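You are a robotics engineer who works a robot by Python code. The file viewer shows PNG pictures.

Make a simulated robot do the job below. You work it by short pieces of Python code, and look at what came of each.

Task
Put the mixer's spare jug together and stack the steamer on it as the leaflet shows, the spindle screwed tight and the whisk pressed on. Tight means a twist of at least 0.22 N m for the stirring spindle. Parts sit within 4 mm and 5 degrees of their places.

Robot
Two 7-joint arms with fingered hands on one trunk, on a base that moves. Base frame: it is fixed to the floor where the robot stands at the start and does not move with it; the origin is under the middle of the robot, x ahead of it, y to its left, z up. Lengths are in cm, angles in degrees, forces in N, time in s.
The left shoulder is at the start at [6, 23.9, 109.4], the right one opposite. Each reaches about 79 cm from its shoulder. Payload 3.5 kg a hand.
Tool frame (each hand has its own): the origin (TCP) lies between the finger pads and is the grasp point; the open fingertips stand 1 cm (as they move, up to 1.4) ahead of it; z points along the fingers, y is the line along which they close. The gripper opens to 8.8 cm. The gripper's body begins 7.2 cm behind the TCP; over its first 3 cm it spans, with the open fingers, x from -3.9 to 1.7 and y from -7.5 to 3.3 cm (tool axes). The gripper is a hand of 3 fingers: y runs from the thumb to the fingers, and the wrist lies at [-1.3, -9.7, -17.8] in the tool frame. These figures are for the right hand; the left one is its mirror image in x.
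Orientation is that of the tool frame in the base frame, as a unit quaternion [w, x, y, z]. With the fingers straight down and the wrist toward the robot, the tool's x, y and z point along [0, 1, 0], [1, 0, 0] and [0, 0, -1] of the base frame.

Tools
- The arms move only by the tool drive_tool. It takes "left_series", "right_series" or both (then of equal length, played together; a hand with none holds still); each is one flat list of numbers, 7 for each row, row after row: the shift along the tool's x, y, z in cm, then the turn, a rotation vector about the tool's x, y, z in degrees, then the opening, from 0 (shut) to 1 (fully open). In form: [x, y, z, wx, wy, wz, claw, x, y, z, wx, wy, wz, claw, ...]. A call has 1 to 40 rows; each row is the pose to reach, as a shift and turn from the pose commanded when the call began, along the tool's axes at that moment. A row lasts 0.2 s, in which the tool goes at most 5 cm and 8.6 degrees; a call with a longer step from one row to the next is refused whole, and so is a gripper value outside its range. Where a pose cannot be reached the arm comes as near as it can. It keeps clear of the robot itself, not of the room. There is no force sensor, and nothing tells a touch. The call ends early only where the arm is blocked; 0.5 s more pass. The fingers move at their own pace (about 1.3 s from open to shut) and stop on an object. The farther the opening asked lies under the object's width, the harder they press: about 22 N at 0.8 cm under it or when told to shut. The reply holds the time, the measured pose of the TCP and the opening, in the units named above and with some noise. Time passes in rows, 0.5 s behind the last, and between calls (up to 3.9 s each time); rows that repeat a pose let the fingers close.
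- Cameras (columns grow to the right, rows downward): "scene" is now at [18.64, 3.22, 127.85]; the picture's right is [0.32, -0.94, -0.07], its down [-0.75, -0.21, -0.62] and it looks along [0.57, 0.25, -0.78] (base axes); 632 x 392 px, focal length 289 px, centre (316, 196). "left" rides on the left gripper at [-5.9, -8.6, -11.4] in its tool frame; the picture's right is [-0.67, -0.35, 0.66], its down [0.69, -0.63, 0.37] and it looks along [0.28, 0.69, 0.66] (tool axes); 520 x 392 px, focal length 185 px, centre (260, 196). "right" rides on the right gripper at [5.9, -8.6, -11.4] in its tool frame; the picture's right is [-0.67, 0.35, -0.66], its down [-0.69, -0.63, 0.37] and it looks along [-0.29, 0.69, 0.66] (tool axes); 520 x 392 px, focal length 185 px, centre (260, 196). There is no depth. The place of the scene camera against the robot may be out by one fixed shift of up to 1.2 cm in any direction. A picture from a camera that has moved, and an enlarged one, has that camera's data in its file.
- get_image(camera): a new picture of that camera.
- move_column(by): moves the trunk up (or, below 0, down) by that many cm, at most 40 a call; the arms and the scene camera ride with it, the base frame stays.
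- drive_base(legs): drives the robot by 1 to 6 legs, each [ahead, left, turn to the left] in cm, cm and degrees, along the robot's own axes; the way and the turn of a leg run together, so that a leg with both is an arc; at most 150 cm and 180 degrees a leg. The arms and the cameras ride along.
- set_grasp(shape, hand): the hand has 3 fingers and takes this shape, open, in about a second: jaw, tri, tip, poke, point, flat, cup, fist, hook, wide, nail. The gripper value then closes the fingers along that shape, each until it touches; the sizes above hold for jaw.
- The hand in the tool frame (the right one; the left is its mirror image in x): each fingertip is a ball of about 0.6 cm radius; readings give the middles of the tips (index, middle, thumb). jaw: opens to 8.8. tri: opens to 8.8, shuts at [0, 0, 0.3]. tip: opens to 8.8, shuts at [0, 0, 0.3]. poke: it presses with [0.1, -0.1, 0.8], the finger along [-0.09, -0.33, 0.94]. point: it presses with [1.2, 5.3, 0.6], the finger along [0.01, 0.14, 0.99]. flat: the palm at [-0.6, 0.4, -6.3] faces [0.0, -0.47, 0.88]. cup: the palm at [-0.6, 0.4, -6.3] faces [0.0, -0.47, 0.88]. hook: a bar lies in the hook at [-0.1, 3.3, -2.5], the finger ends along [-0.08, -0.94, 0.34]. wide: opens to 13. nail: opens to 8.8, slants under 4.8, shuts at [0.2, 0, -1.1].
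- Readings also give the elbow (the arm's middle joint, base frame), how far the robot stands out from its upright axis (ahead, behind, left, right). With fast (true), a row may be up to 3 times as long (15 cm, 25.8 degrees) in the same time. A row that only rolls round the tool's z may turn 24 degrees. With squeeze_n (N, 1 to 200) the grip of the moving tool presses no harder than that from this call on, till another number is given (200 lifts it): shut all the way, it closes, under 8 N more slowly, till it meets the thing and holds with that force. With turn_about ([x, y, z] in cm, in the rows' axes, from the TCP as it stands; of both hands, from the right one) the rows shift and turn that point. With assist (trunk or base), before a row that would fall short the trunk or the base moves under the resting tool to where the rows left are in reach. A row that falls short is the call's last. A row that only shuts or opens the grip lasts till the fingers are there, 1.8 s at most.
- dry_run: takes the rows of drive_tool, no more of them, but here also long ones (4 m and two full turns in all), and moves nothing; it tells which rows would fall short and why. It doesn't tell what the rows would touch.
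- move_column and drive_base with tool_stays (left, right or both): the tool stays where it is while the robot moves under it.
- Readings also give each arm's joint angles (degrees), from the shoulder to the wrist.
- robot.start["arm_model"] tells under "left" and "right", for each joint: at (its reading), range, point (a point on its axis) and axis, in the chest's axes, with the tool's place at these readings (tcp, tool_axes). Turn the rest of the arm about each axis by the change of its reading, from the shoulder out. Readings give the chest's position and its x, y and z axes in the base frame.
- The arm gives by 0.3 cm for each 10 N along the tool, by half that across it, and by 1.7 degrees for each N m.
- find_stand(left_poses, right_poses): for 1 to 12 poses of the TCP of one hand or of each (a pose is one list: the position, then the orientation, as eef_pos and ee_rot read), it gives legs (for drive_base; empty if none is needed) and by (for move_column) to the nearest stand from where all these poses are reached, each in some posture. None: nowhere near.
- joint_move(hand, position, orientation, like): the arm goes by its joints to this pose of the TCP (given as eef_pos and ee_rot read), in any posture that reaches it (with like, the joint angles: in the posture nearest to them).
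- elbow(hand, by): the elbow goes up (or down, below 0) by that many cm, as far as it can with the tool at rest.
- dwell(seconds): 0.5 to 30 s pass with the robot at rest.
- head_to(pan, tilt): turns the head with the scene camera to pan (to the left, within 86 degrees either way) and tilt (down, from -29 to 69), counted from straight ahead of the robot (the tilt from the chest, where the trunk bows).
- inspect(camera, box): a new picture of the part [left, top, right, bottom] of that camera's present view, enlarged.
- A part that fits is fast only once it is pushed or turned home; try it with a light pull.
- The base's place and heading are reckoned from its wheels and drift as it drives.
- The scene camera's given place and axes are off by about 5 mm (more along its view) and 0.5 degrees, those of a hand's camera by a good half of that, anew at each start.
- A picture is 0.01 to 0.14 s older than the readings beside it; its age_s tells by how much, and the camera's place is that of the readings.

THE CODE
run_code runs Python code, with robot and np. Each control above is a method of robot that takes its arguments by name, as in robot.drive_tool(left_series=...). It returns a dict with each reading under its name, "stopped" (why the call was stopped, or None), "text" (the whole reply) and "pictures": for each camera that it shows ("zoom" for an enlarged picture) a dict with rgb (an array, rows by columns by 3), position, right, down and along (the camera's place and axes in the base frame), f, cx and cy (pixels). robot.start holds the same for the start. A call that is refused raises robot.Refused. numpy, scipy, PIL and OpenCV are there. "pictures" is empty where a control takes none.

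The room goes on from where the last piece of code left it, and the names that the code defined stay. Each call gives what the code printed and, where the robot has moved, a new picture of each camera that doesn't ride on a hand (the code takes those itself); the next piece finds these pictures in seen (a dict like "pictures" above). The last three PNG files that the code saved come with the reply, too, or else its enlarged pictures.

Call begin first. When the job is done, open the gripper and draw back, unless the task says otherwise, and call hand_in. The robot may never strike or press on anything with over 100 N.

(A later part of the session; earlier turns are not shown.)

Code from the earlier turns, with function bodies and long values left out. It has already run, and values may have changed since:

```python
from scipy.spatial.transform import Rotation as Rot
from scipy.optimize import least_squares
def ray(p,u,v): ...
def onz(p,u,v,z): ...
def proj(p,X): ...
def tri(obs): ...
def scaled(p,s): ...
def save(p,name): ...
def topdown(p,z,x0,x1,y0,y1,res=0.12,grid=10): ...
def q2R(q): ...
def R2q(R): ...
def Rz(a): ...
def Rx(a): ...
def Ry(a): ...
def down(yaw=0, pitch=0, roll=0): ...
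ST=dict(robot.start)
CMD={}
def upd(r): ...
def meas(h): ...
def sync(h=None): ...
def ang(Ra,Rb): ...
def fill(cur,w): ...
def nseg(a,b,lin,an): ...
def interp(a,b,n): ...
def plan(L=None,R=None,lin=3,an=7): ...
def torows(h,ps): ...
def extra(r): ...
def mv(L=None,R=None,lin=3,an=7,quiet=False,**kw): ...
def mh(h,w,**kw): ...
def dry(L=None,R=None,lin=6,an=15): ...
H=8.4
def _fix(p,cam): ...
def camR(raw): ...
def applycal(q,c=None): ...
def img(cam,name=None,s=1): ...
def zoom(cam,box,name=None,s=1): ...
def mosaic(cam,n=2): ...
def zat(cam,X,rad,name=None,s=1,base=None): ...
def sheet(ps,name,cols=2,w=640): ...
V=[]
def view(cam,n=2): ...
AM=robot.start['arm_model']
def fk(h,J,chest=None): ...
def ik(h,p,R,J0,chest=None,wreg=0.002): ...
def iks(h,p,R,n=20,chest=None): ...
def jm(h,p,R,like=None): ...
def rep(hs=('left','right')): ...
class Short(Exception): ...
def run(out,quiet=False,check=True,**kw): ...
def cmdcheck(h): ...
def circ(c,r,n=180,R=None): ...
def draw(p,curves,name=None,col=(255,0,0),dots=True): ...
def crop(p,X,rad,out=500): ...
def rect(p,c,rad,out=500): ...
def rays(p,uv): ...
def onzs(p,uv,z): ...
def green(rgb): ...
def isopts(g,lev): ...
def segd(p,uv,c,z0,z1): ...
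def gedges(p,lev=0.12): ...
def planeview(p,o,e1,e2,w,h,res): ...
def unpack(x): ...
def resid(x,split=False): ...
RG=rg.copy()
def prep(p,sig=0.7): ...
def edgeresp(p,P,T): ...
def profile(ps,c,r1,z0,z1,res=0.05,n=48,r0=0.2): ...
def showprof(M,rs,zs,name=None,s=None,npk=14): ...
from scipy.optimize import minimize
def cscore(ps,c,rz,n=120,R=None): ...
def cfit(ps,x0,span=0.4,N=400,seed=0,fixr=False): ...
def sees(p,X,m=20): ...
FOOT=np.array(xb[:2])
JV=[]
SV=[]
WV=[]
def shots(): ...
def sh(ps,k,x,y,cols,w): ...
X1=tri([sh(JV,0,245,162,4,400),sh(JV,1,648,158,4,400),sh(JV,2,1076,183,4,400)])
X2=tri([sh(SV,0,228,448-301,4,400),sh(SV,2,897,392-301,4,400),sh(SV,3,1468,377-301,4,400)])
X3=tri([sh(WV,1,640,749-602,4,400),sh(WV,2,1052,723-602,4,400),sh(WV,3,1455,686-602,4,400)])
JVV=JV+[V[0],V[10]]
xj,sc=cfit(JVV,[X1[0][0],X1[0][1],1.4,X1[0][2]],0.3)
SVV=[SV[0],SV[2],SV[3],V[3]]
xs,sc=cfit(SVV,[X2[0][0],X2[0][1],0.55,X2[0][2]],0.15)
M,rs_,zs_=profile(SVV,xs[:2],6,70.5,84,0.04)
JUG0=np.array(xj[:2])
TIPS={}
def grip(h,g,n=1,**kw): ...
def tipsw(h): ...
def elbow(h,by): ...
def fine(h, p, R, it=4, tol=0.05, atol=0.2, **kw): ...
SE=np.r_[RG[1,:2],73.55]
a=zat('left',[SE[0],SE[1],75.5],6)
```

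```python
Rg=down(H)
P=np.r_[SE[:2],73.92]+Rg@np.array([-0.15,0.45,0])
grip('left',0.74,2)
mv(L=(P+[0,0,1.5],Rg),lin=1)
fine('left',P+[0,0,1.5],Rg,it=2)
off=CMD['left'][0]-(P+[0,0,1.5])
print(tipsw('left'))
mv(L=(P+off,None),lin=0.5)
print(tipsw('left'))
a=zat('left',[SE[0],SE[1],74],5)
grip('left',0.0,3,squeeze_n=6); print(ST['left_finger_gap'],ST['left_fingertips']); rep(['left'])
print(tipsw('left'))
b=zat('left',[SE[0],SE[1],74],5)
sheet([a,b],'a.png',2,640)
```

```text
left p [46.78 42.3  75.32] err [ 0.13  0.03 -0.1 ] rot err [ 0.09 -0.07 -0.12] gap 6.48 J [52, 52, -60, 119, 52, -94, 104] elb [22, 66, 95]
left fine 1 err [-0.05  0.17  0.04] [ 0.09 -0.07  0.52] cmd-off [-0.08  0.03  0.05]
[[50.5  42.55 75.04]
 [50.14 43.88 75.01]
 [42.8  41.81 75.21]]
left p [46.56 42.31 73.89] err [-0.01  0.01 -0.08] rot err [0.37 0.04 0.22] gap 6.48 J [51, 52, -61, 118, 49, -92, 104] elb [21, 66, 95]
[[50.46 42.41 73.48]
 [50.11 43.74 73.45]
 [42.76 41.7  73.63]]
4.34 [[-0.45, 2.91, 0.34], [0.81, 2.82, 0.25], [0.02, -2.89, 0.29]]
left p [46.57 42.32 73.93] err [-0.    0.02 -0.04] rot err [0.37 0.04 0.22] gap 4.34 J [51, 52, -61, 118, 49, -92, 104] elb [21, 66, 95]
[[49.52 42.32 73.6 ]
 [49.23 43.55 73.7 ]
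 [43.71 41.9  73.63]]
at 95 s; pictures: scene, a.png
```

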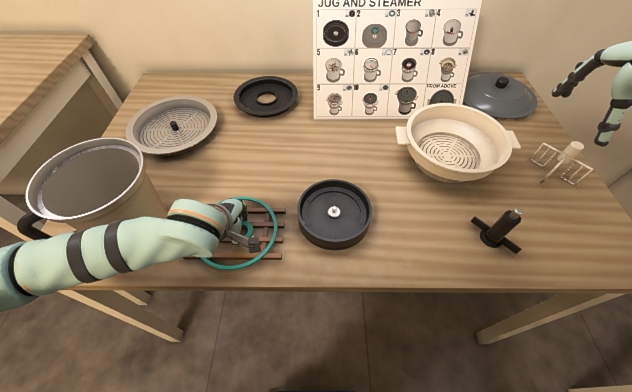

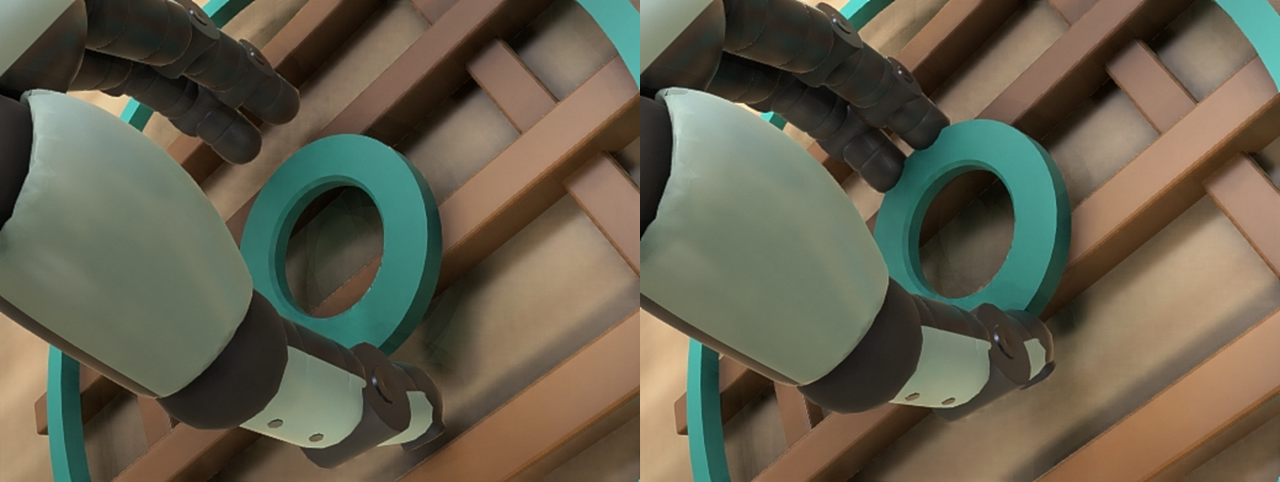

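```python
p0=CMD['left'][0]
mv(L=(p0+[0,0,2],None),lin=0.7)
mv(L=(p0+[0,0,7],None),lin=2)
Rp=down(H-20)
dry(L=[([FOOT[0],FOOT[1],81],Rp),([FOOT[0],FOOT[1],74.5],Rp)])
mv(L=([FOOT[0],FOOT[1],81],Rp),lin=2.5)
mv(L=([FOOT[0],FOOT[1],78],Rp),lin=1)
upd(robot.dwell(seconds=0.5))
C=[FOOT[0],FOOT[1],76.5]
a=zat('left',C,5); b=zat('scene',C,5)
sheet([a,b],'a.png',2,700)
print(ST['left_finger_gap'],ST['left_fingertips'])
```

```text
left p [46.69 42.41 75.9 ] err [ 0.12  0.11 -0.07] rot err [0.28 0.12 0.22] gap 4.35 J [52, 53, -59, 120, 53, -95, 105] elb [22, 67, 96]
left p [46.62 42.43 81.02] err [0.05 0.13 0.05] rot err [0.28 0.12 0.22] gap 4.33 J [58, 56, -56, 124, 63, -102, 108] elb [23, 68, 98]
6 rows: ['every row is in reach']
left p [53.58 23.24 80.99] err [-0.07 -0.21 -0.01] rot err [0.02 0.16 0.15] gap 4.31 J [73, 25, -63, 96, 61, -93, 89] elb [32, 53, 97]
left p [53.61 23.39 77.82] err [-0.04 -0.06 -0.18] rot err [0.02 0.16 0.15] gap 4.28 J [70, 24, -64, 94, 56, -89, 87] elb [32, 52, 95]
4.28 [[-0.5, 2.76, 0.33], [1.06, 2.71, 0.34], [0.08, -2.78, 0.18]]
at 101 s; pictures: scene, a.png
```

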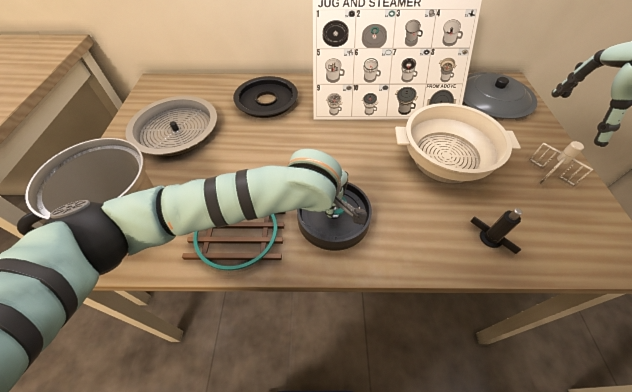

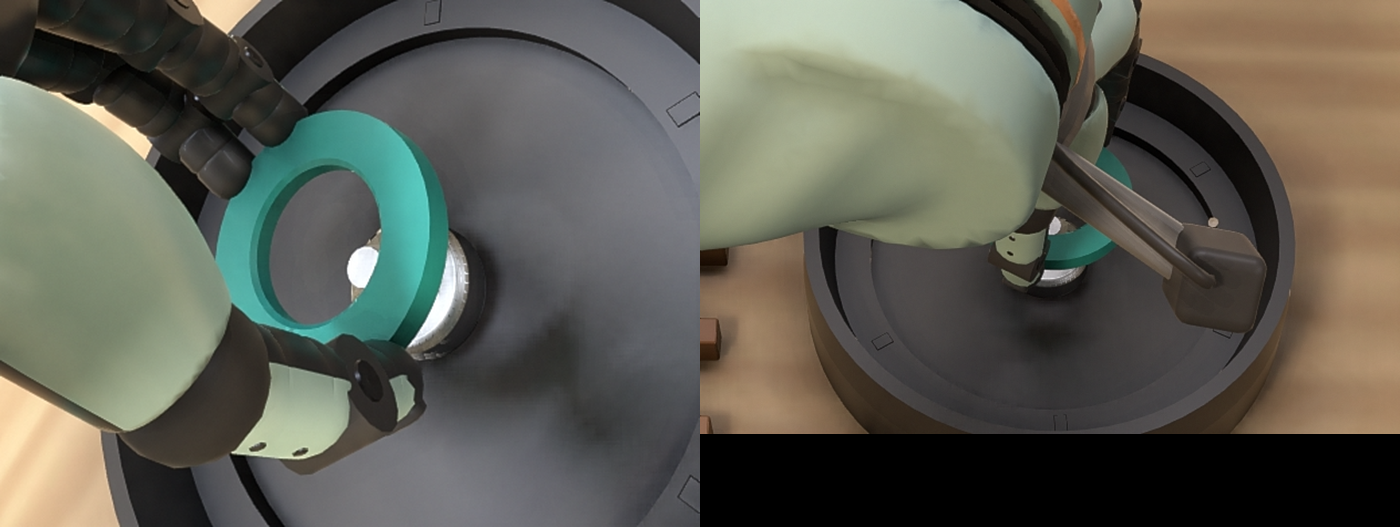

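```python
def tiltR(tx,ty): return Rot.from_rotvec(np.radians([tx,ty,0])).as_matrix()
def pfit(ps,rz,c0,t0=(0,0),span=(0.3,0.3,0.3,5,5),N=600,seed=0,n=120,top=4):
    x0=np.r_[c0,t0].astype(float); span=np.array(span,float); rs=np.random.RandomState(seed); fr=span>0
    def full(y): x=x0.copy(); x[fr]=y; return x
    def f(y): x=full(y); return -cscore(ps,x[:3],rz,n,tiltR(x[3],x[4]))
    C=[x0[fr]]+[x0[fr]+rs.uniform(-1,1,fr.sum())*span[fr] for _ in range(N)]; C.sort(key=f); res=[]
    st=np.array([.06,.06,.06,1,1])[fr]
    for s in C[:top]:
        o=minimize(f,s,method='Nelder-Mead',options=dict(initial_simplex=np.vstack([s,s+np.diag(st)]),xatol=3e-3,fatol=1e-5,maxfev=700)); res.append((o.fun,full(o.x)))
    res.sort(key=lambda r:r[0]); return res[0][1],-res[0][0]
def model(x,rz,n=120):
    R=tiltR(x[3],x[4]); return [circ([0,0,z],r,n)@R.T+x[:3] for r,z in rz]
M,rs_,zs_=profile([V[i] for i in (0,2,4,6,9,10,11,12,13,16)],RG[1,:2],3.2,72.5,74.6,0.02,r0=0.8); showprof(M,rs_,zs_,None,npk=7)
SEALM=[(2.52,0.45),(1.58,0.45),(1.44,0.32),(2.52,0),(1.44,0)]
p,R=meas('left')
xx,sc=pfit([a],SEALM,p+R@[0.2,0,0.55],span=(.4,.4,.4,15,15),N=2000); print(xx,sc,'in tool',R.T@(xx[:3]-p))
xc,sc=pfit([a],[(5.8,74.28),(5.78,73.86),(6.96,74.33),(7.4,75.95),(0.38,76.0),(1.3,74.58)],np.r_[FOOT,0],span=(.2,.2,0,0,0),N=100); print(xc,sc)
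save(draw(scaled(a,2),model(xx,SEALM)+[tipsw('left')]),'a.png')
```

```text
peaks (r,z,val): [(2.52, 73.76, 0.57), (1.44, 73.66, 0.55), (1.72, 72.52, 0.18), (0.86, 74.48, 0.12), (0.96, 72.74, 0.12), (3.04, 72.92, 0.12), (3.02, 73.04, 0.12)]
[53.54 23.27 77.48 -2.4   1.6 ] 0.262449937168354 in tool [-0.14 -0.04  0.37]
[53.75 23.46  0.    0.    0.  ] 0.18458002922402683
at 101 s; pictures: a.png
```

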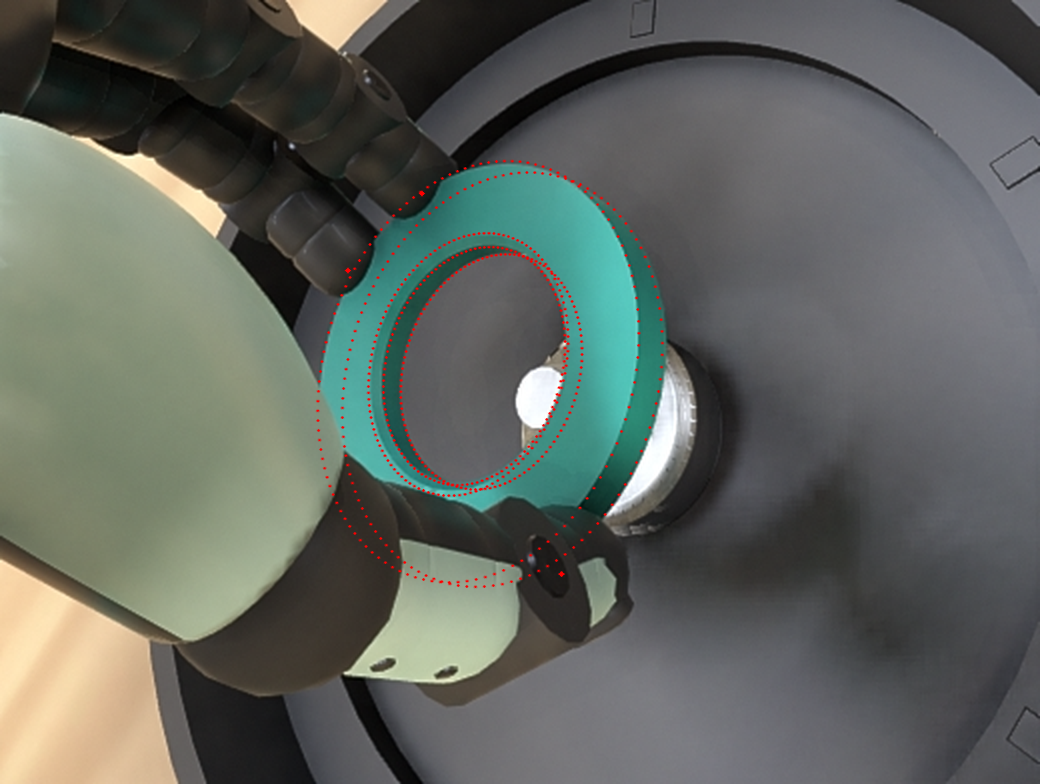

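```python
st=R.T@(xx[:3]-p)
T=np.array([53.70,23.45,74.85])-Rp@st
mv(L=(T+[0,0,1.5],Rp),lin=0.6)
mv(L=(T,Rp),lin=0.5)
fine('left',T,Rp,it=3)
a=zat('left',[FOOT[0],FOOT[1],75],4.5)
p,R=meas('left')
xx,sc=pfit([a],SEALM,p+R@st,xx[3:],span=(.2,.2,.2,5,5),N=500); print(xx,sc,'in tool',R.T@(xx[:3]-p))
FM=[(5.8,74.28),(5.78,73.86),(6.96,74.33),(7.4,75.95),(0.38,76.0),(1.3,74.58)]
xc,sc=pfit([a],FM,np.r_[FOOT,0],span=(.2,.2,0,0,0),N=100); print(xc,sc)
save(draw(scaled(a,2),model(xx,SEALM[:3])+model(xc,FM)),'a.png')
```

```text
left p [53.87 23.53 76.52] err [ 0.1  -0.05 -0.2 ] rot err [0.11 0.23 0.15] gap 4.28 J [69, 24, -65, 92, 54, -86, 86] elb [31, 52, 95]
left p [53.8  23.71 75.2 ] err [ 0.03  0.13 -0.02] rot err [0.02 0.16 0.15] gap 4.34 J [68, 24, -66, 91, 52, -84, 86] elb [31, 52, 95]
left fine 2 err [-0.06  0.01  0.04] [ 0.16 -0.02  0.15] cmd-off [-0.04 -0.1  -0.07]
[53.69 23.59 74.63 -1.52  1.19] 0.3101002883697732 in tool [-0.01 -0.02  0.63]
[53.68 23.59  0.    0.    0.  ] 0.18105974362223606
at 105 s; pictures: scene, a.png
```

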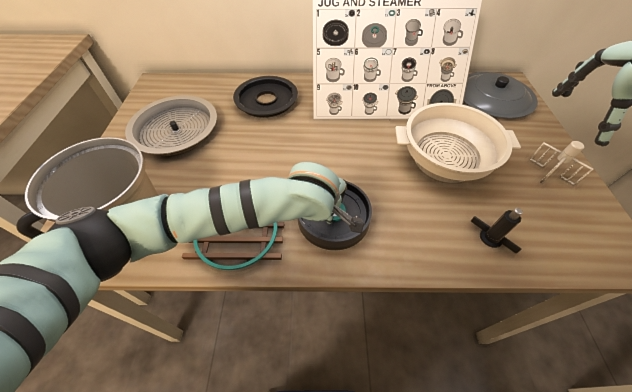

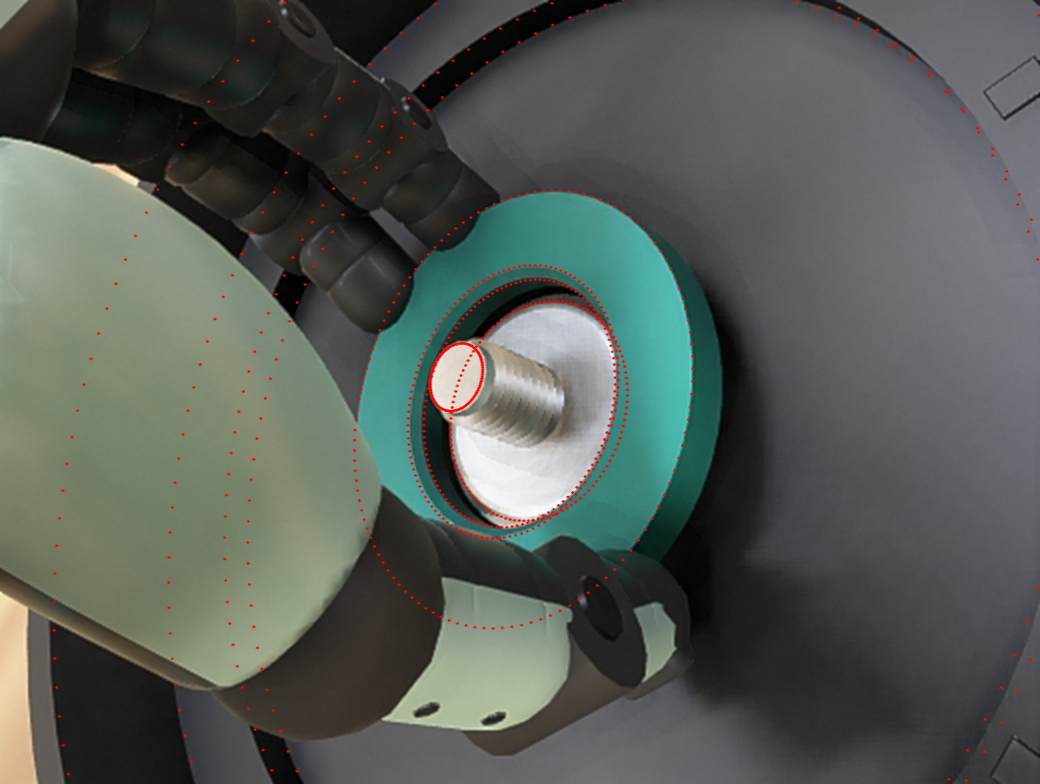

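```python
p0=CMD['left'][0]
mv(L=(p0+[0,0,-0.5],None),lin=0.25)
grip('left',0.66,3)
mv(L=(p0+[0,0,3],None),lin=1)
a=zat('left',[FOOT[0],FOOT[1],74],4.5)
mv(L=(p0+[-2,6,14],None),lin=2.5)
b=zat('scene',[FOOT[0],FOOT[1],74],4.5); c_=zat('left',[FOOT[0],FOOT[1],74],4.5)
xx,sc=pfit([a,b,c_],SEALM,np.r_[FOOT,73.9],span=(.2,.2,.4,5,5),N=400); print(xx,sc)
xc,sc=pfit([a,b,c_],FM,np.r_[FOOT,0],span=(.2,.2,.2,0,0),N=100); print(xc,sc)
sheet([a,b],'a.png',2,700)
```

```text
left p [53.69 23.48 74.76] err [-0.04 -0.    0.11] rot err [ 0.24  0.32 -0.15] gap 4.29 J [68, 23, -67, 90, 51, -84, 86] elb [31, 52, 95]
left p [53.89 23.32 78.06] err [ 0.16 -0.16 -0.09] rot err [ 0.23  0.16 -0.15] gap 5.83 J [70, 24, -64, 94, 56, -89, 87] elb [32, 52, 96]
left p [51.82 29.48 89.23] err [ 0.09 -0.    0.08] rot err [ 0.23  0.16 -0.15] gap 5.83 J [76, 39, -56, 111, 76, -102, 92] elb [32, 59, 102]
[53.8  23.55 73.74  1.11 -0.57] 0.33102051918146147
[53.6  23.45  0.08  0.    0.  ] 0.25234287442247944
at 110 s; pictures: scene, a.png
```

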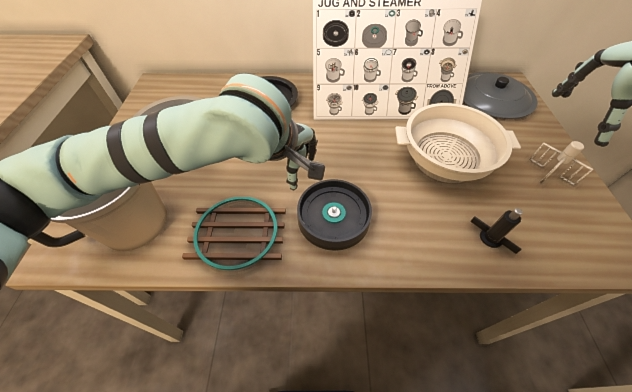

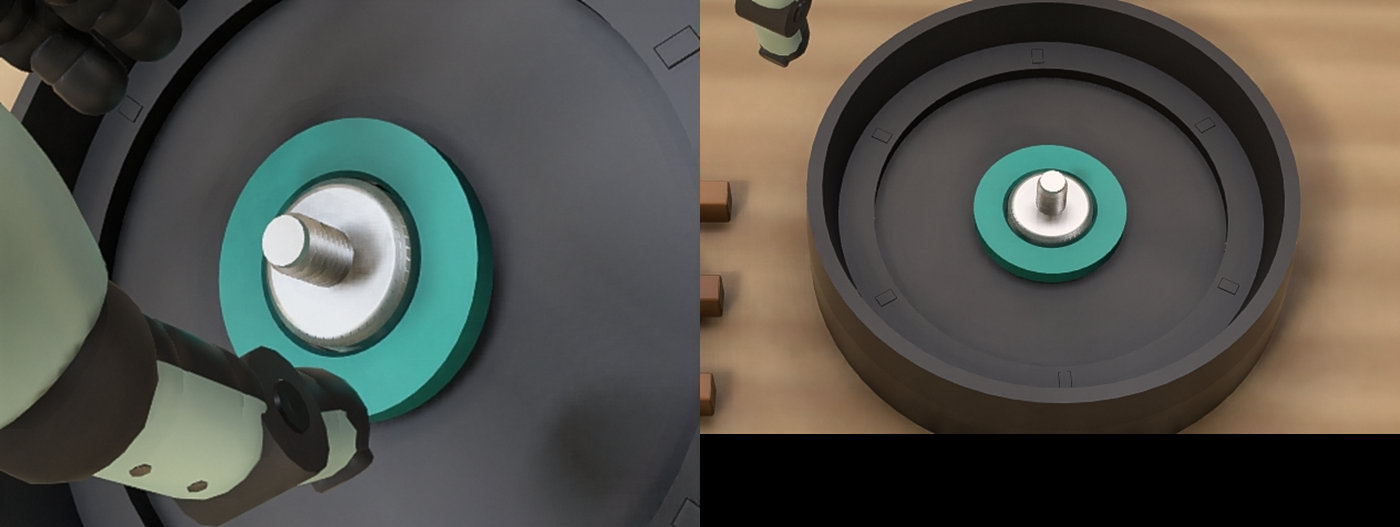

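```python
mv(L=([48,45,102],down(H-30)))
jz=zat('scene',[43,70,81],15)
sheet([rect(JV[2],[42,72,85.5],14,600),rect(JV[0],[42,72,87.35],14,600),draw(jz,[circ(np.r_[JUG0,88.85],9.26),circ(np.r_[JUG0,72],6.8)])],'a.png',3,520)
def rimposes(c,z,a,r=9.11,pitch=0):
    u=np.array([np.cos(np.radians(a)),np.sin(np.radians(a)),0]); c=np.r_[c[:2],z]
    return (c+r*u,down(a-180,pitch)),(c-r*u,down(a,pitch))
def PQ(w): return [float(x) for x in w[0]]+R2q(w[1])
for a0,a1 in((120,83),(110,73),(135,98)):
    ws=[rimposes(JUG0,88.5,a0),rimposes(JUG0,96,a0),rimposes(FOOT,96,a1),rimposes(FOOT,90.8,a1)]
    r=robot.find_stand(left_poses=[PQ(w[0]) for w in ws],right_poses=[PQ(w[1]) for w in ws]); print(a0,a1,r['text'])
```

```text
left p [ 48.41  45.1  102.03] err [0.41 0.1  0.03] rot err [0.03 0.16 0.09] gap 5.83 J [75, 70, -36, 118, 107, -95, 62] elb [22, 70, 110]
120 83 legs: [[22.5, 15.0, 0.0]]
by: -10.0
110 73 legs: [[15.0, 15.0, 0.0]]
by: -10.0
135 98 legs: [[15.0, 15.0, 0.0], [0.0, 0.0, 15.0]]
by: -10.0
at 112 s; pictures: scene, a.png
```

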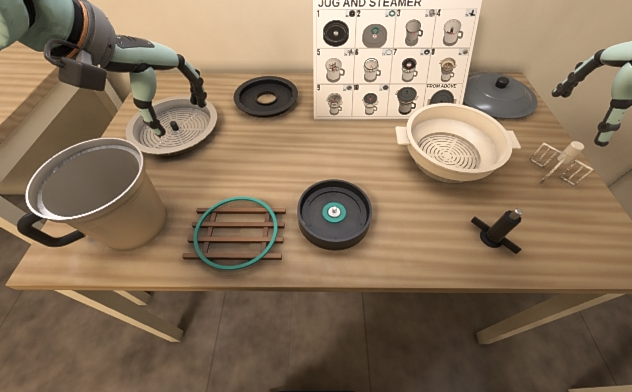

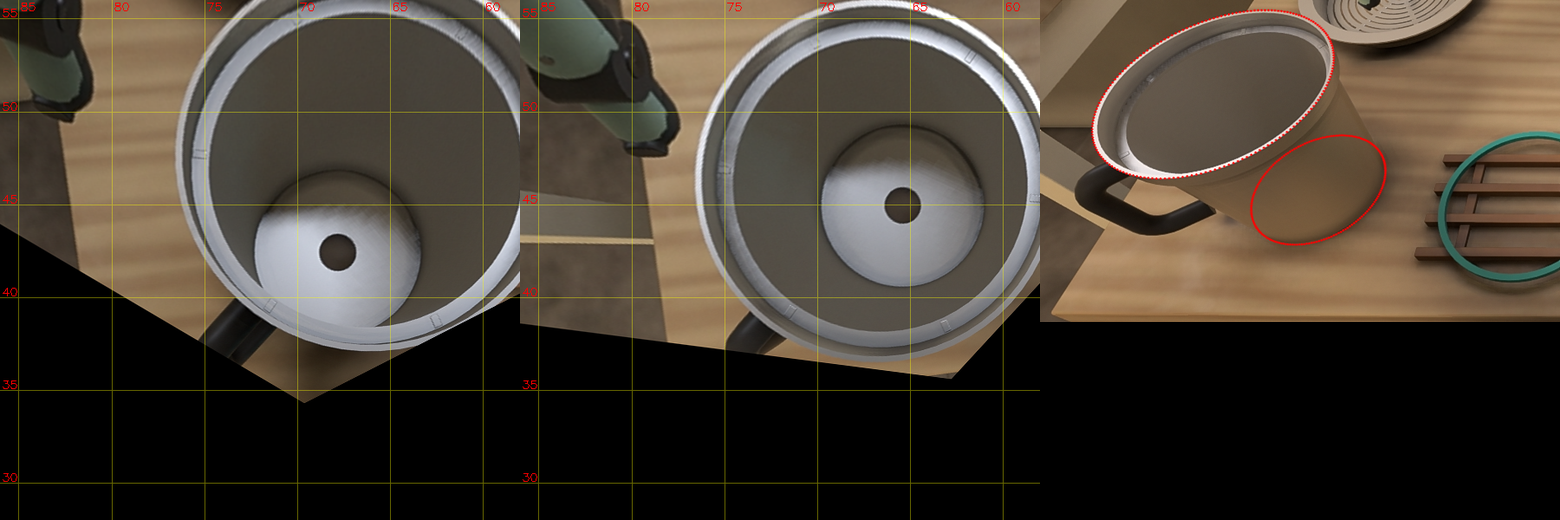

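```python
def chest_after(a,l,t,dz=0):
    x,y,hd=ST['robot x, y, heading']; cp=np.array(ST['chest position']); C=np.array(ST['chest axes']).T
    o=np.array([x,y,0]); o2=o+Rz(hd)@[a,l,0]
    return o2+Rz(t)@(cp-o)+[0,0,dz],Rz(t)@C
def ikm(h,p,R,J0,chest=None):
    rg=np.array(AM[h]['range']); mid=rg.mean(1); hw=(rg[:,1]-rg[:,0])/2; J0=np.clip(J0,rg[:,0]+1.1,rg[:,1]-1.1)
    def f(J):
        q,Q,_=fk(h,J,chest); return np.r_[q-p,Rot.from_matrix(Q@R.T).as_rotvec()*20,((J-mid)/hw)**3*0.08,(J-J0)*0.001]
    s=least_squares(f,J0,bounds=(rg[:,0]+1,rg[:,1]-1),max_nfev=40)
    return s.x,np.linalg.norm(s.fun[:6]),np.min(np.minimum(s.x-rg[:,0],rg[:,1]-s.x))
def pathik(h,ws,chest,J0,show=True):
    J=np.array(J0,float); out=[]
    for w in ws:
        J,e,m=ikm(h,np.array(w[0],float),w[1],J,chest); out.append((J,e,m))
        if show: print('  ',h,np.round(J),'e %.2f m %.0f'%(e,m),'elb',np.round(fk(h,J,chest)[2][3]))
    return out
def jugpath(a0,a1):
    return [rimposes(JUG0,88.5,a0),rimposes(JUG0,97,a0)]+[rimposes(JUG0+(FOOT-JUG0)*t,97,a0+(a1-a0)*t) for t in(.33,.66,1)]+[rimposes(FOOT,90.8,a1)]
for st_,a0,a1 in(((10,19,0),121,75),((10,19,0,8),121,75)):
    ch=chest_after(*st_); ws=jugpath(a0,a1); print(st_,a0,a1)
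    pathik('left',[w[0] for w in ws],ch,[70,70,-40,115,110,-80,30]); pathik('right',[w[1] for w in ws],ch,[90,30,-40,80,110,-90,20])
```

```text
(10, 19, 0) 121 75
   left [ 43. 106. -45. 128. 133. -44. -34.] e 0.00 m 16 elb [ 13.  95. 117.]
   left [ 53. 114. -42. 128. 149. -56. -31.] e 0.00 m 15 elb [ 11.  93. 120.]
   left [ 76.  80. -51. 125. 130. -70.  -3.] e 0.00 m 19 elb [ 26.  93. 112.]
   left [ 89.  49. -58. 107. 127. -78.  -1.] e 0.00 m 37 elb [ 39.  82. 109.]
   left [ 99.  16. -59.  67. 133. -88. -19.] e 0.00 m 31 elb [ 44.  65. 110.]
   left [ 91.  13. -58.  68. 124. -87. -21.] e 0.00 m 36 elb [ 43.  64. 105.]
   right [ 79.  15. -48.  79. 116. -96. -14.] e 0.00 m 38 elb [48. 25. 99.]
   right [  89.   18.  -47.   79.  126. -100.   -7.] e 0.00 m 38 elb [ 50.  25. 105.]
   right [ 76.  46. -42. 110. 126. -95.   6.] e 0.00 m 34 elb [ 48.   9. 104.]
   right [ 56.  73. -25. 123. 132. -89.   3.] e 0.00 m 21 elb [ 40.  -5. 106.]
   right [ 16.  79.  17. 120. 139. -98.  -1.] e 0.00 m 24 elb [ 28. -10. 103.]
   right [ 11.  73.  13. 121. 129. -93.  -7.] e 0.00 m 23 elb [ 27. -10. 100.]
(10, 19, 0, 8) 121 75
   left [ 22.  91. -31. 123. 115. -46. -29.] e 0.00 m 21 elb [ 13.  96. 116.]
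   left [ 16. 101. -14. 127. 130. -52. -27.] e 0.00 m 17 elb [ 12.  95. 122.]
   left [ 54.  69. -39. 125. 116. -75.  -1.] e 0.00 m 19 elb [ 26.  92. 111.]
   left [ 72.  42. -51. 106. 114. -83.  -2.] e 0.00 m 38 elb [ 38.  81. 109.]
   left [ 90.  13. -60.  67. 124. -84. -23.] e 0.00 m 36 elb [ 43.  65. 112.]
   left [ 83.  10. -59.  64. 117. -82. -29.] e 0.00 m 33 elb [ 42.  64. 108.]
   right [ 72.  12. -51.  74. 108. -89. -23.] e 0.00 m 35 elb [ 46.  25. 103.]
   right [ 81.  16. -50.  79. 117. -94. -14.] e 0.00 m 39 elb [ 48.  25. 108.]
   right [ 67.  44. -45. 110. 116. -89.  -1.] e 0.00 m 34 elb [ 47.   8. 107.]
   right [ 46.  69. -28. 123. 119. -82.  -4.] e 0.00 m 21 elb [ 38.  -5. 109.]
   right [  8.  75.  10. 121. 126. -86. -12.] e 0.00 m 23 elb [ 26. -10. 109.]
   right [  7.  68.   4. 119. 117. -83. -18.] e 0.00 m 25 elb [ 25.  -9. 105.]
at 112 s; pictures: none, as the robot has not moved
```

```python
mv(L=([42,52,108],down(H-30)),R=([52,0,108],down(H+30)))
r=upd(robot.drive_base(legs=[[8,19,0]])); print(extra(r),ST['robot x, y, heading']); sync(); rep()
upd(robot.head_to(pan=0,tilt=48))
JM=[(1.46,0.32),(7.88,15.38),(8.96,16.84),(9.26,16.86),(8.78,15.3)]
s1=zat('scene',np.r_[FOOT,74],10); s2=zat('scene',np.r_[JUG0,85],13)
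xc,sc=pfit([s1],FM+[(2.52,74.28),(7.92,75.92)],np.r_[FOOT,0],span=(1.5,1.5,0,0,0),N=1500); print(xc,sc,xc[:2]-FOOT)
xj,sc=pfit([s2],JM[1:],np.r_[JUG0,72],span=(1.5,1.5,0,0,0),N=1500); print(xj,sc,xj[:2]-JUG0)
sheet([draw(s1,model(xc,FM)),draw(s2,model(xj,JM))],'a.png',2,640)
```

```text
left p [ 42.05  51.89 107.92] err [ 0.05 -0.11 -0.08] rot err [-0.06  0.09  0.09] gap 5.83 J [68, 90, -23, 121, 125, -92, 52] elb [13, 74, 115]
right p [ 52.07  -0.11 107.96] err [ 0.07 -0.11 -0.04] rot err [ 0.21 -0.1   0.26] gap 8.76 J [-1, 130, 24, 110, 142, -53, 15] elb [22, -24, 128]
[] [5.79, 40.21, 9.0]
left p [ 47.16  72.31 107.9 ] err [0. 0. 0.] rot err [0. 0. 0.] gap 5.83 J [68, 90, -23, 121, 125, -93, 52] elb [18, 94, 114]
right p [ 57.49  20.31 107.99] err [0. 0. 0.] rot err [0. 0. 0.] gap 8.76 J [-1, 130, 24, 110, 142, -53, 15] elb [27, -3, 128]
[53.79 23.42  0.    0.    0.  ] 0.5089545512901409 [ 0.14 -0.04]
[46.16 66.63 72.    0.    0.  ] 0.4886438346860718 [0.11 0.  ]
at 117 s; pictures: scene, a.png
```

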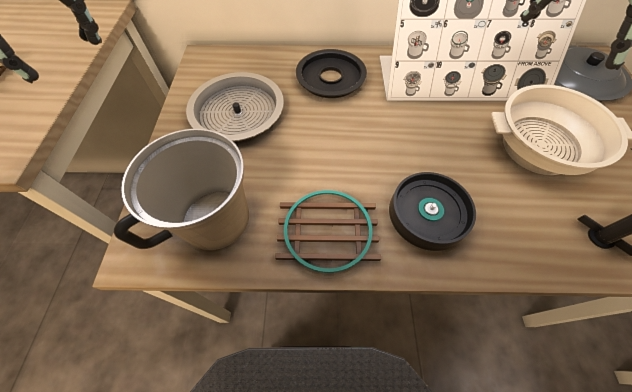

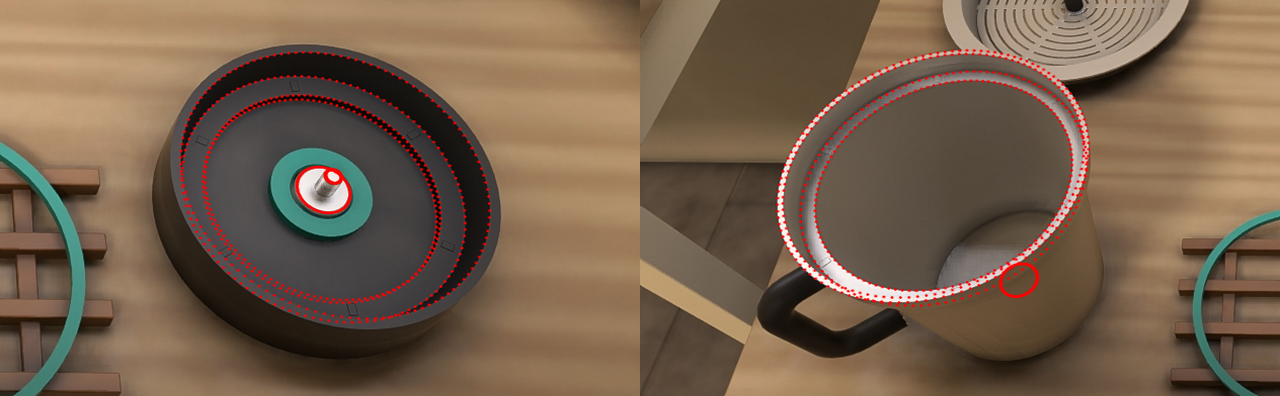

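```python
FOOT=xc[:2].copy(); JUG0=xj[:2].copy()
a0,a1=121,75
ws=jugpath(a0,a1)
wl,wr=rimposes(JUG0,99,a0)
o=pathik('right',[([55,35,104],down(90))],None,[76,46,-42,110,126,-95,6])
jm('right',[55,35,104],down(90),o[0][0])
mv(L=(wl[0]+[0,0,3],wl[1],0.35))
mv(L=(wl[0],wl[1],0.35),R=(wr[0],wr[1],0.35))
dry(L=[w[0] for w in ws],R=[w[1] for w in ws],lin=4)
upd(robot.dwell(seconds=0.5))
a=zat('left',np.r_[JUG0,85],13); b=zat('right',np.r_[JUG0,85],13)
for p in(a,b): print(pfit([p],JM,np.r_[JUG0,72],span=(.3,.3,.2,0,0),N=200))
sheet([a,b],'a.png',2,640)
```

```text
right [ 80.  62. -36. 106. 136. -97.  11.] e 0.00 m 28 elb [ 44.   2. 109.]
[]
right p [ 55.    34.98 104.03] err [ 0.   -0.02  0.03] rot err [ 0.11 -0.    0.  ] gap 8.76 J [80, 63, -36, 106, 136, -96, 10] elb [44, 2, 110]
left p [ 41.5   74.4  102.02] err [ 0.03 -0.04  0.02] rot err [ 0.03 -0.11  0.1 ] gap 3.02 J [31, 92, 4, 120, 145, -88, -1] elb [13, 95, 111]
left p [41.52 74.29 99.02] err [ 0.05 -0.15  0.02] rot err [-0.08 -0.14  0.21] gap 3.02 J [27, 89, 4, 122, 140, -85, -2] elb [12, 95, 109]
right p [50.85 58.83 98.85] err [-0.01  0.   -0.15] rot err [0.08 0.14 0.21] gap 2.9 J [94, 20, -49, 74, 131, -99, -10] elb [48, 25, 108]
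20 rows: ['every row is in reach']
(array([46.27, 66.58, 72.05,  0.  ,  0.  ]), np.float64(0.36152977887864296))
(array([46.03, 66.63, 71.97,  0.  ,  0.  ]), np.float64(0.3177501068627319))
at 125 s; pictures: scene, a.png
```

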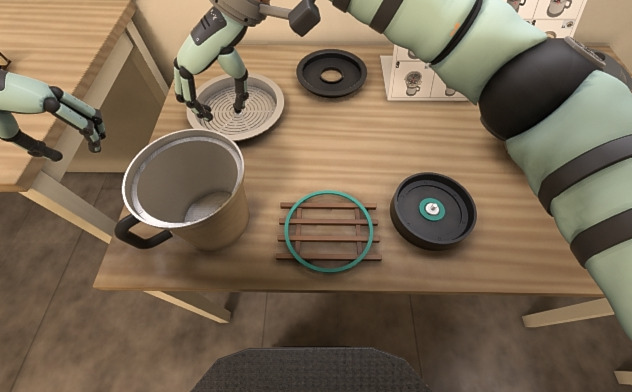

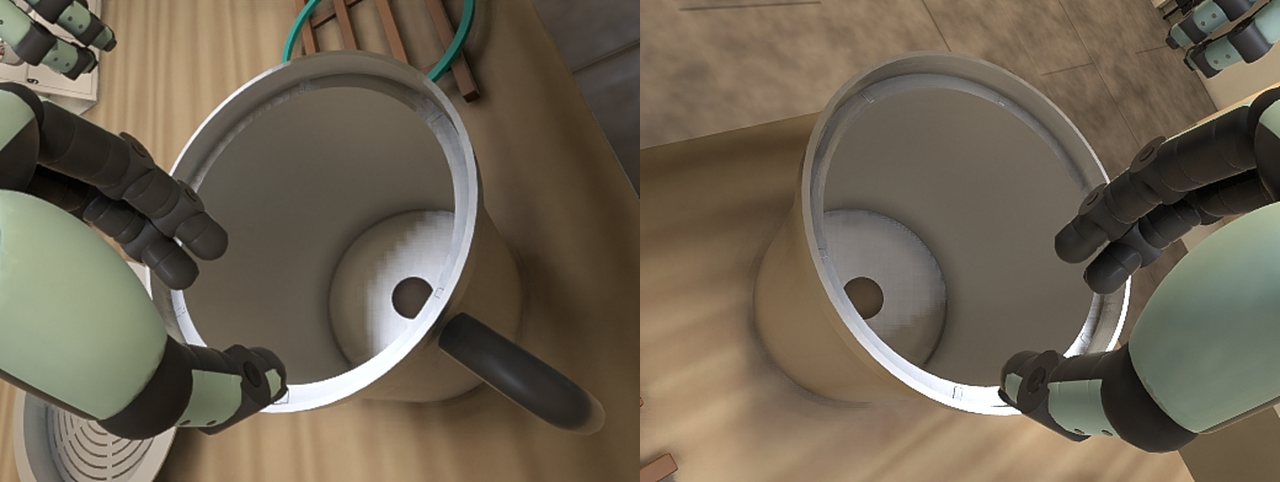

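```python
wl,wr=rimposes(JUG0,91,a0); mv(L=wl,R=wr,lin=2)
wl,wr=rimposes(JUG0,88.5,a0); mv(L=wl+(0.3,),R=wr+(0.3,),lin=0.8)
mv(L=(None,None,0.15),R=(None,None,0.15))
upd(robot.dwell(seconds=0.5))
for h in('left','right'):
    t=tipsw(h); print(h,np.linalg.norm(t[:,:2]-JUG0,axis=1),t[:,2])
a=zat('left',wl[0],4); b=zat('right',wr[0],4); c_=zat('scene',wl[0],4); d=zat('scene',wr[0],4)
sheet([a,b,c_,d],'a.png',2,600)
```

```text
left p [41.65 74.44 91.1 ] err [ 0.18 -0.    0.1 ] rot err [-0.08 -0.14  0.21] gap 3.02 J [20, 80, 0, 124, 127, -81, -7] elb [12, 95, 104]
right p [50.84 59.   90.97] err [-0.02  0.17 -0.03] rot err [0.08 0.14 0.21] gap 3.04 J [85, 17, -51, 75, 122, -94, -16] elb [47, 25, 103]
left p [41.56 74.2  88.61] err [ 0.09 -0.24  0.11] rot err [-0.08 -0.14  0.21] gap 2.66 J [18, 78, -1, 124, 122, -80, -8] elb [11, 95, 102]
right p [50.83 58.92 88.36] err [-0.03  0.09 -0.14] rot err [0.08 0.14 0.21] gap 2.74 J [83, 16, -52, 74, 119, -92, -18] elb [47, 25, 101]
left p [41.57 74.2  88.61] err [ 0.1  -0.24  0.11] rot err [-0.08 -0.14  0.21] gap 1.5 J [18, 78, -2, 124, 122, -80, -8] elb [11, 95, 102]
right p [50.83 58.93 88.37] err [-0.03  0.1  -0.13] rot err [0.08 0.14 0.21] gap 1.37 J [83, 16, -52, 74, 119, -92, -18] elb [47, 25, 101]
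left [ 7.52  7.59 10.21] [88.33 88.22 88.39]
right [ 7.89  7.82 10.26] [88.12 88.05 88.21]
at 130 s; pictures: scene, a.png
```

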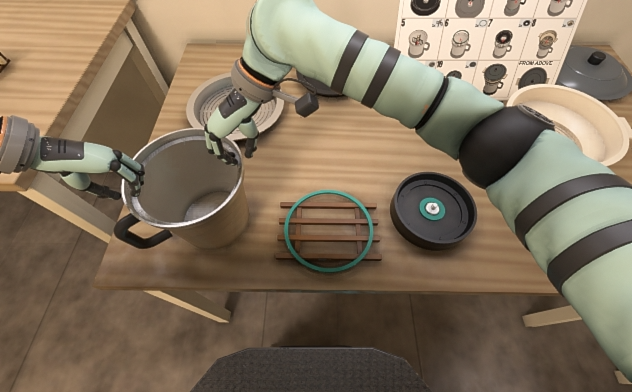

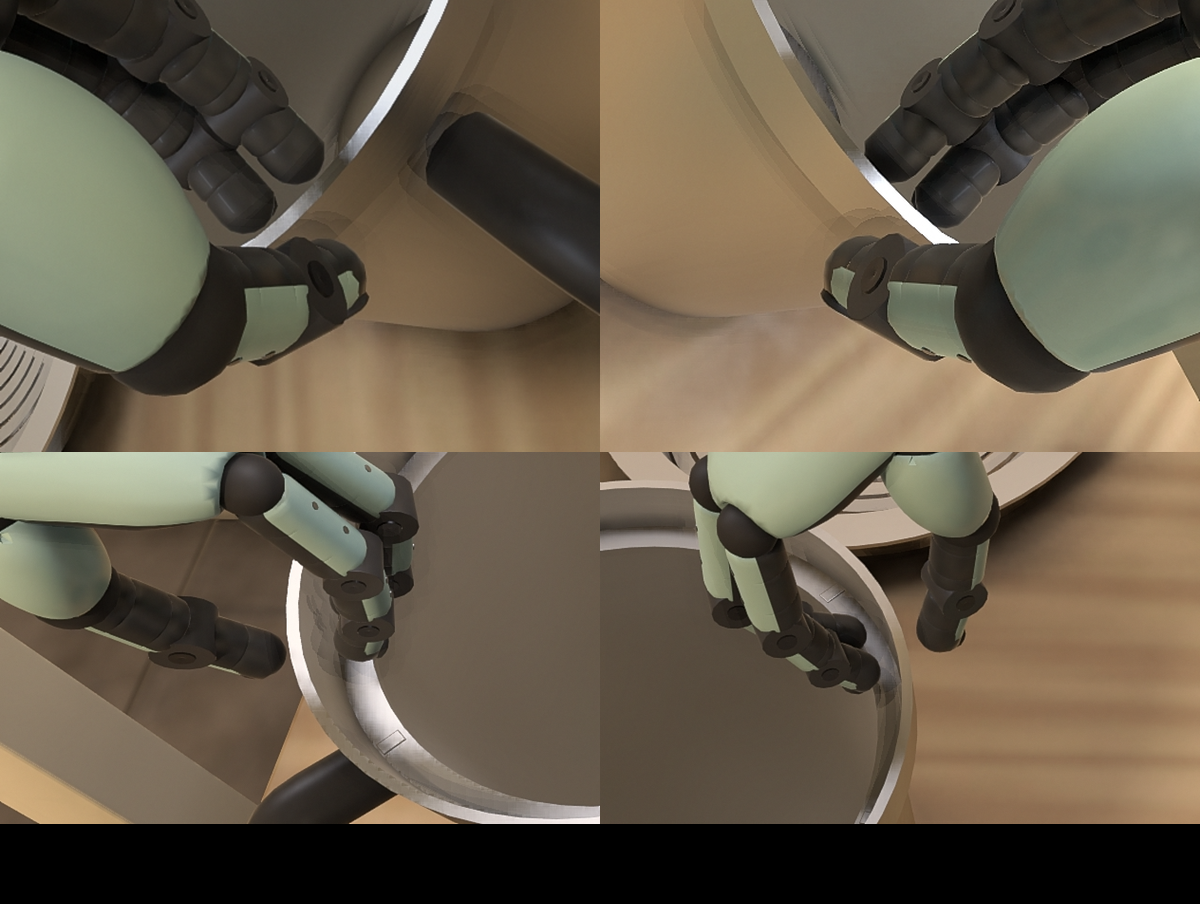

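```python
u=np.array([np.cos(np.radians(a0)),np.sin(np.radians(a0)),0])
mv(L=(CMD['left'][0]+0.22*u+[0,0,-0.15],None),R=(CMD['right'][0]-0.03*u+[0,0,0.05],None))
def grip2(g,n=2,**kw):
    return run({h:[(CMD[h][0],CMD[h][1],g)]*n for h in('left','right')},quiet=True,check=False,**kw)
grip2(0.0,4,squeeze_n=20)
rep()
for h in('left','right'):
    t=tipsw(h); print(h,np.linalg.norm(t[:,:2]-JUG0,axis=1),t[:,2],ST[h+'_fingertips'])
def both(d=(0,0,0),yaw=0,c=None,steps=None,lin=1.5,an=3,tilt=None,quiet=False,**kw):
    # rigid move of both hands about the point c (default: midpoint)
    d=np.array(d,float); c=(CMD['left'][0]+CMD['right'][0])/2 if c is None else np.array(c,float)
    rv=np.radians([0,0,yaw])+(np.radians(np.r_[tilt,0]) if tilt is not None else 0)
    n=steps or max(1,int(np.ceil(max(np.linalg.norm(d)/lin,np.degrees(np.linalg.norm(rv))/an))))
    out={h:[] for h in('left','right')}
    for k in range(1,n+1):
        t=k/n
        if n>6: t=0.5*t+0.5*(3*t*t-2*t**3)
        Q=Rot.from_rotvec(rv*t).as_matrix()
        for h in out: out[h].append((c+d*t+Q@(CMD[h][0]-c),Q@CMD[h][1],CMD[h][2]))
    return run(out,quiet,**kw)
both([0,0,1.5],lin=0.4)
for h in('left','right'): print(ST[h+'_fingertips'])
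s2=zat('scene',np.r_[JUG0,83],13,'a.png',2)
xj,sc=pfit([s2],JM[1:],np.r_[JUG0,73.3],span=(.5,.5,.8,3,3),N=1500); print(xj,sc)
```

```text
left p [41.47 74.41 88.36] err [ 0.11 -0.22  0.01] rot err [-0.08 -0.14  0.1 ] gap 1.5 J [17, 78, -1, 124, 122, -80, -9] elb [11, 95, 102]
right p [50.95 58.88 88.47] err [ 0.08  0.08 -0.08] rot err [0.08 0.14 0.21] gap 1.41 J [83, 17, -52, 75, 119, -93, -18] elb [47, 24, 101]
left p [41.48 74.35 88.43] err [ 0.12 -0.28  0.08] rot err [-0.19 -0.17  0.1 ] gap 0.01 J [17, 77, -1, 124, 122, -80, -9] elb [11, 94, 102]
right p [50.93 58.94 88.6 ] err [0.06 0.14 0.05] rot err [0.19 0.17 0.21] gap 0.0 J [83, 17, -51, 75, 119, -92, -18] elb [47, 25, 101]
left [8.54 8.44 9.55] [88.03 88.06 88.25] [[-0.42, 0.5, 0.4], [0.94, 0.63, 0.37], [0.01, -0.53, 0.18]]
right [8.7  8.59 9.57] [88.29 88.36 88.34] [[0.48, 0.36, 0.31], [-0.9, 0.52, 0.24], [-0.02, -0.52, 0.26]]
left p [41.44 74.4  89.92] err [ 0.08 -0.23  0.07] rot err [-0.19 -0.17  0.1 ] gap 0.01 J [18, 79, 0, 124, 124, -80, -8] elb [11, 95, 103]
right p [50.92 58.87 89.87] err [ 0.05  0.07 -0.18] rot err [0.05 0.25 0.32] gap 0.0 J [84, 17, -51, 75, 121, -94, -17] elb [47, 24, 102]
[[-0.42, 0.5, 0.4], [0.94, 0.63, 0.37], [-0.03, -0.4, 0.23]]
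[[0.43, 0.52, 0.3], [-0.91, 0.63, 0.44], [0.01, -0.46, 0.16]]
[46.23 66.81 73.63  1.42 -0.61] 0.22818025711304316
at 134 s; pictures: scene, a.png
```

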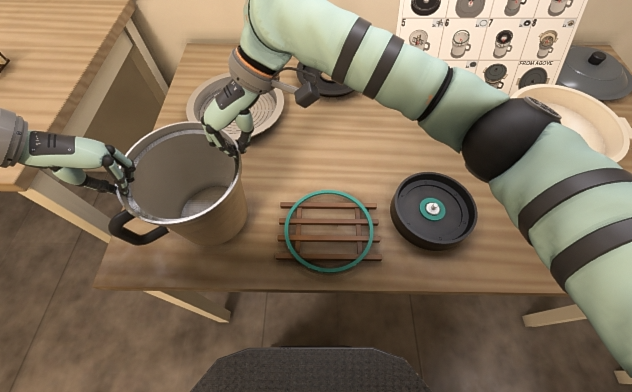

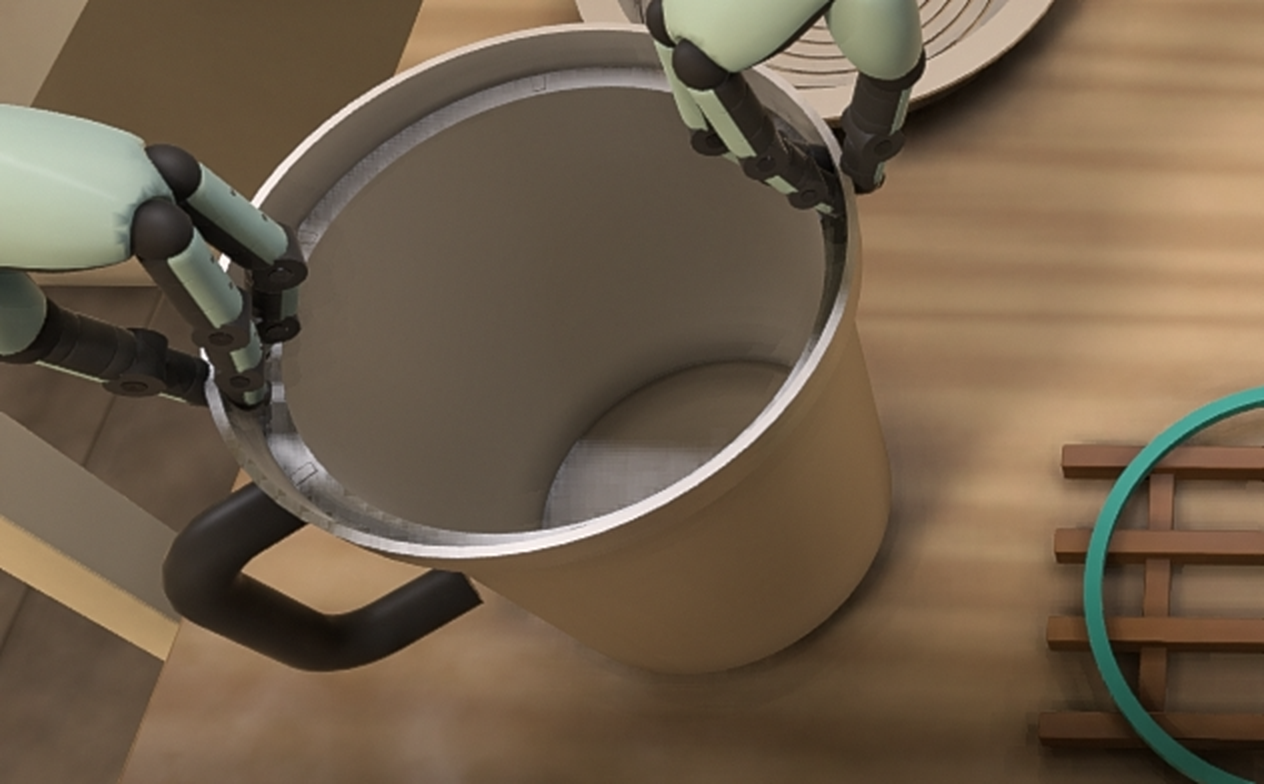

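```python
upd(robot.dwell(seconds=2))
s3=zat('scene',np.r_[JUG0,83],13)
xj2,sc=pfit([s3],JM[1:],xj[:3],xj[3:],span=(.3,.3,.3,2,2),N=300); print(xj2,sc)
xj1,sc=pfit([s2],JM[1:],xj[:3],xj[3:],span=(.3,.3,.3,2,2),N=300); print(xj1,sc)
if abs(xj2[2]-xj1[2])<0.15:
    both([0,0,4.5],lin=0.8)
    both(np.r_[FOOT-JUG0,0],yaw=a1-a0,lin=1.2,an=3)
    upd(robot.dwell(seconds=1))
    C=np.r_[FOOT,85]
    s=zat('scene',C,14); a=zat('left',C,14); b=zat('right',C,14)
    sheet([s,a,b],'a.png',3,520)
```

```text
[46.57 66.9  73.34  0.57 -1.28] 0.36534009454707644
[46.6  66.92 73.33  0.48 -1.35] 0.3056426545923215
left p [41.53 74.47 94.17] err [ 0.17 -0.16 -0.18] rot err [-0.05 -0.25  0.21] gap 0.01 J [22, 84, 3, 123, 132, -83, -5] elb [12, 95, 106]
right p [50.72 59.03 94.39] err [-0.15  0.23 -0.16] rot err [-0.06  0.22  0.21] gap 0.0 J [89, 18, -50, 75, 126, -96, -13] elb [48, 25, 104]
left p [56.06 31.74 94.08] err [-0.07 -0.68 -0.27] rot err [ 0.13  0.1  -0.06] gap 0.01 J [92, 8, -46, 61, 122, -100, -17] elb [41, 62, 105]
right p [51.32 14.33 94.37] err [-0.03 -0.25 -0.18] rot err [ 0.23 -0.03 -0.06] gap 0.0 J [10, 95, 7, 118, 140, -73, -20] elb [26, -11, 111]
at 146 s; pictures: scene, a.png
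```

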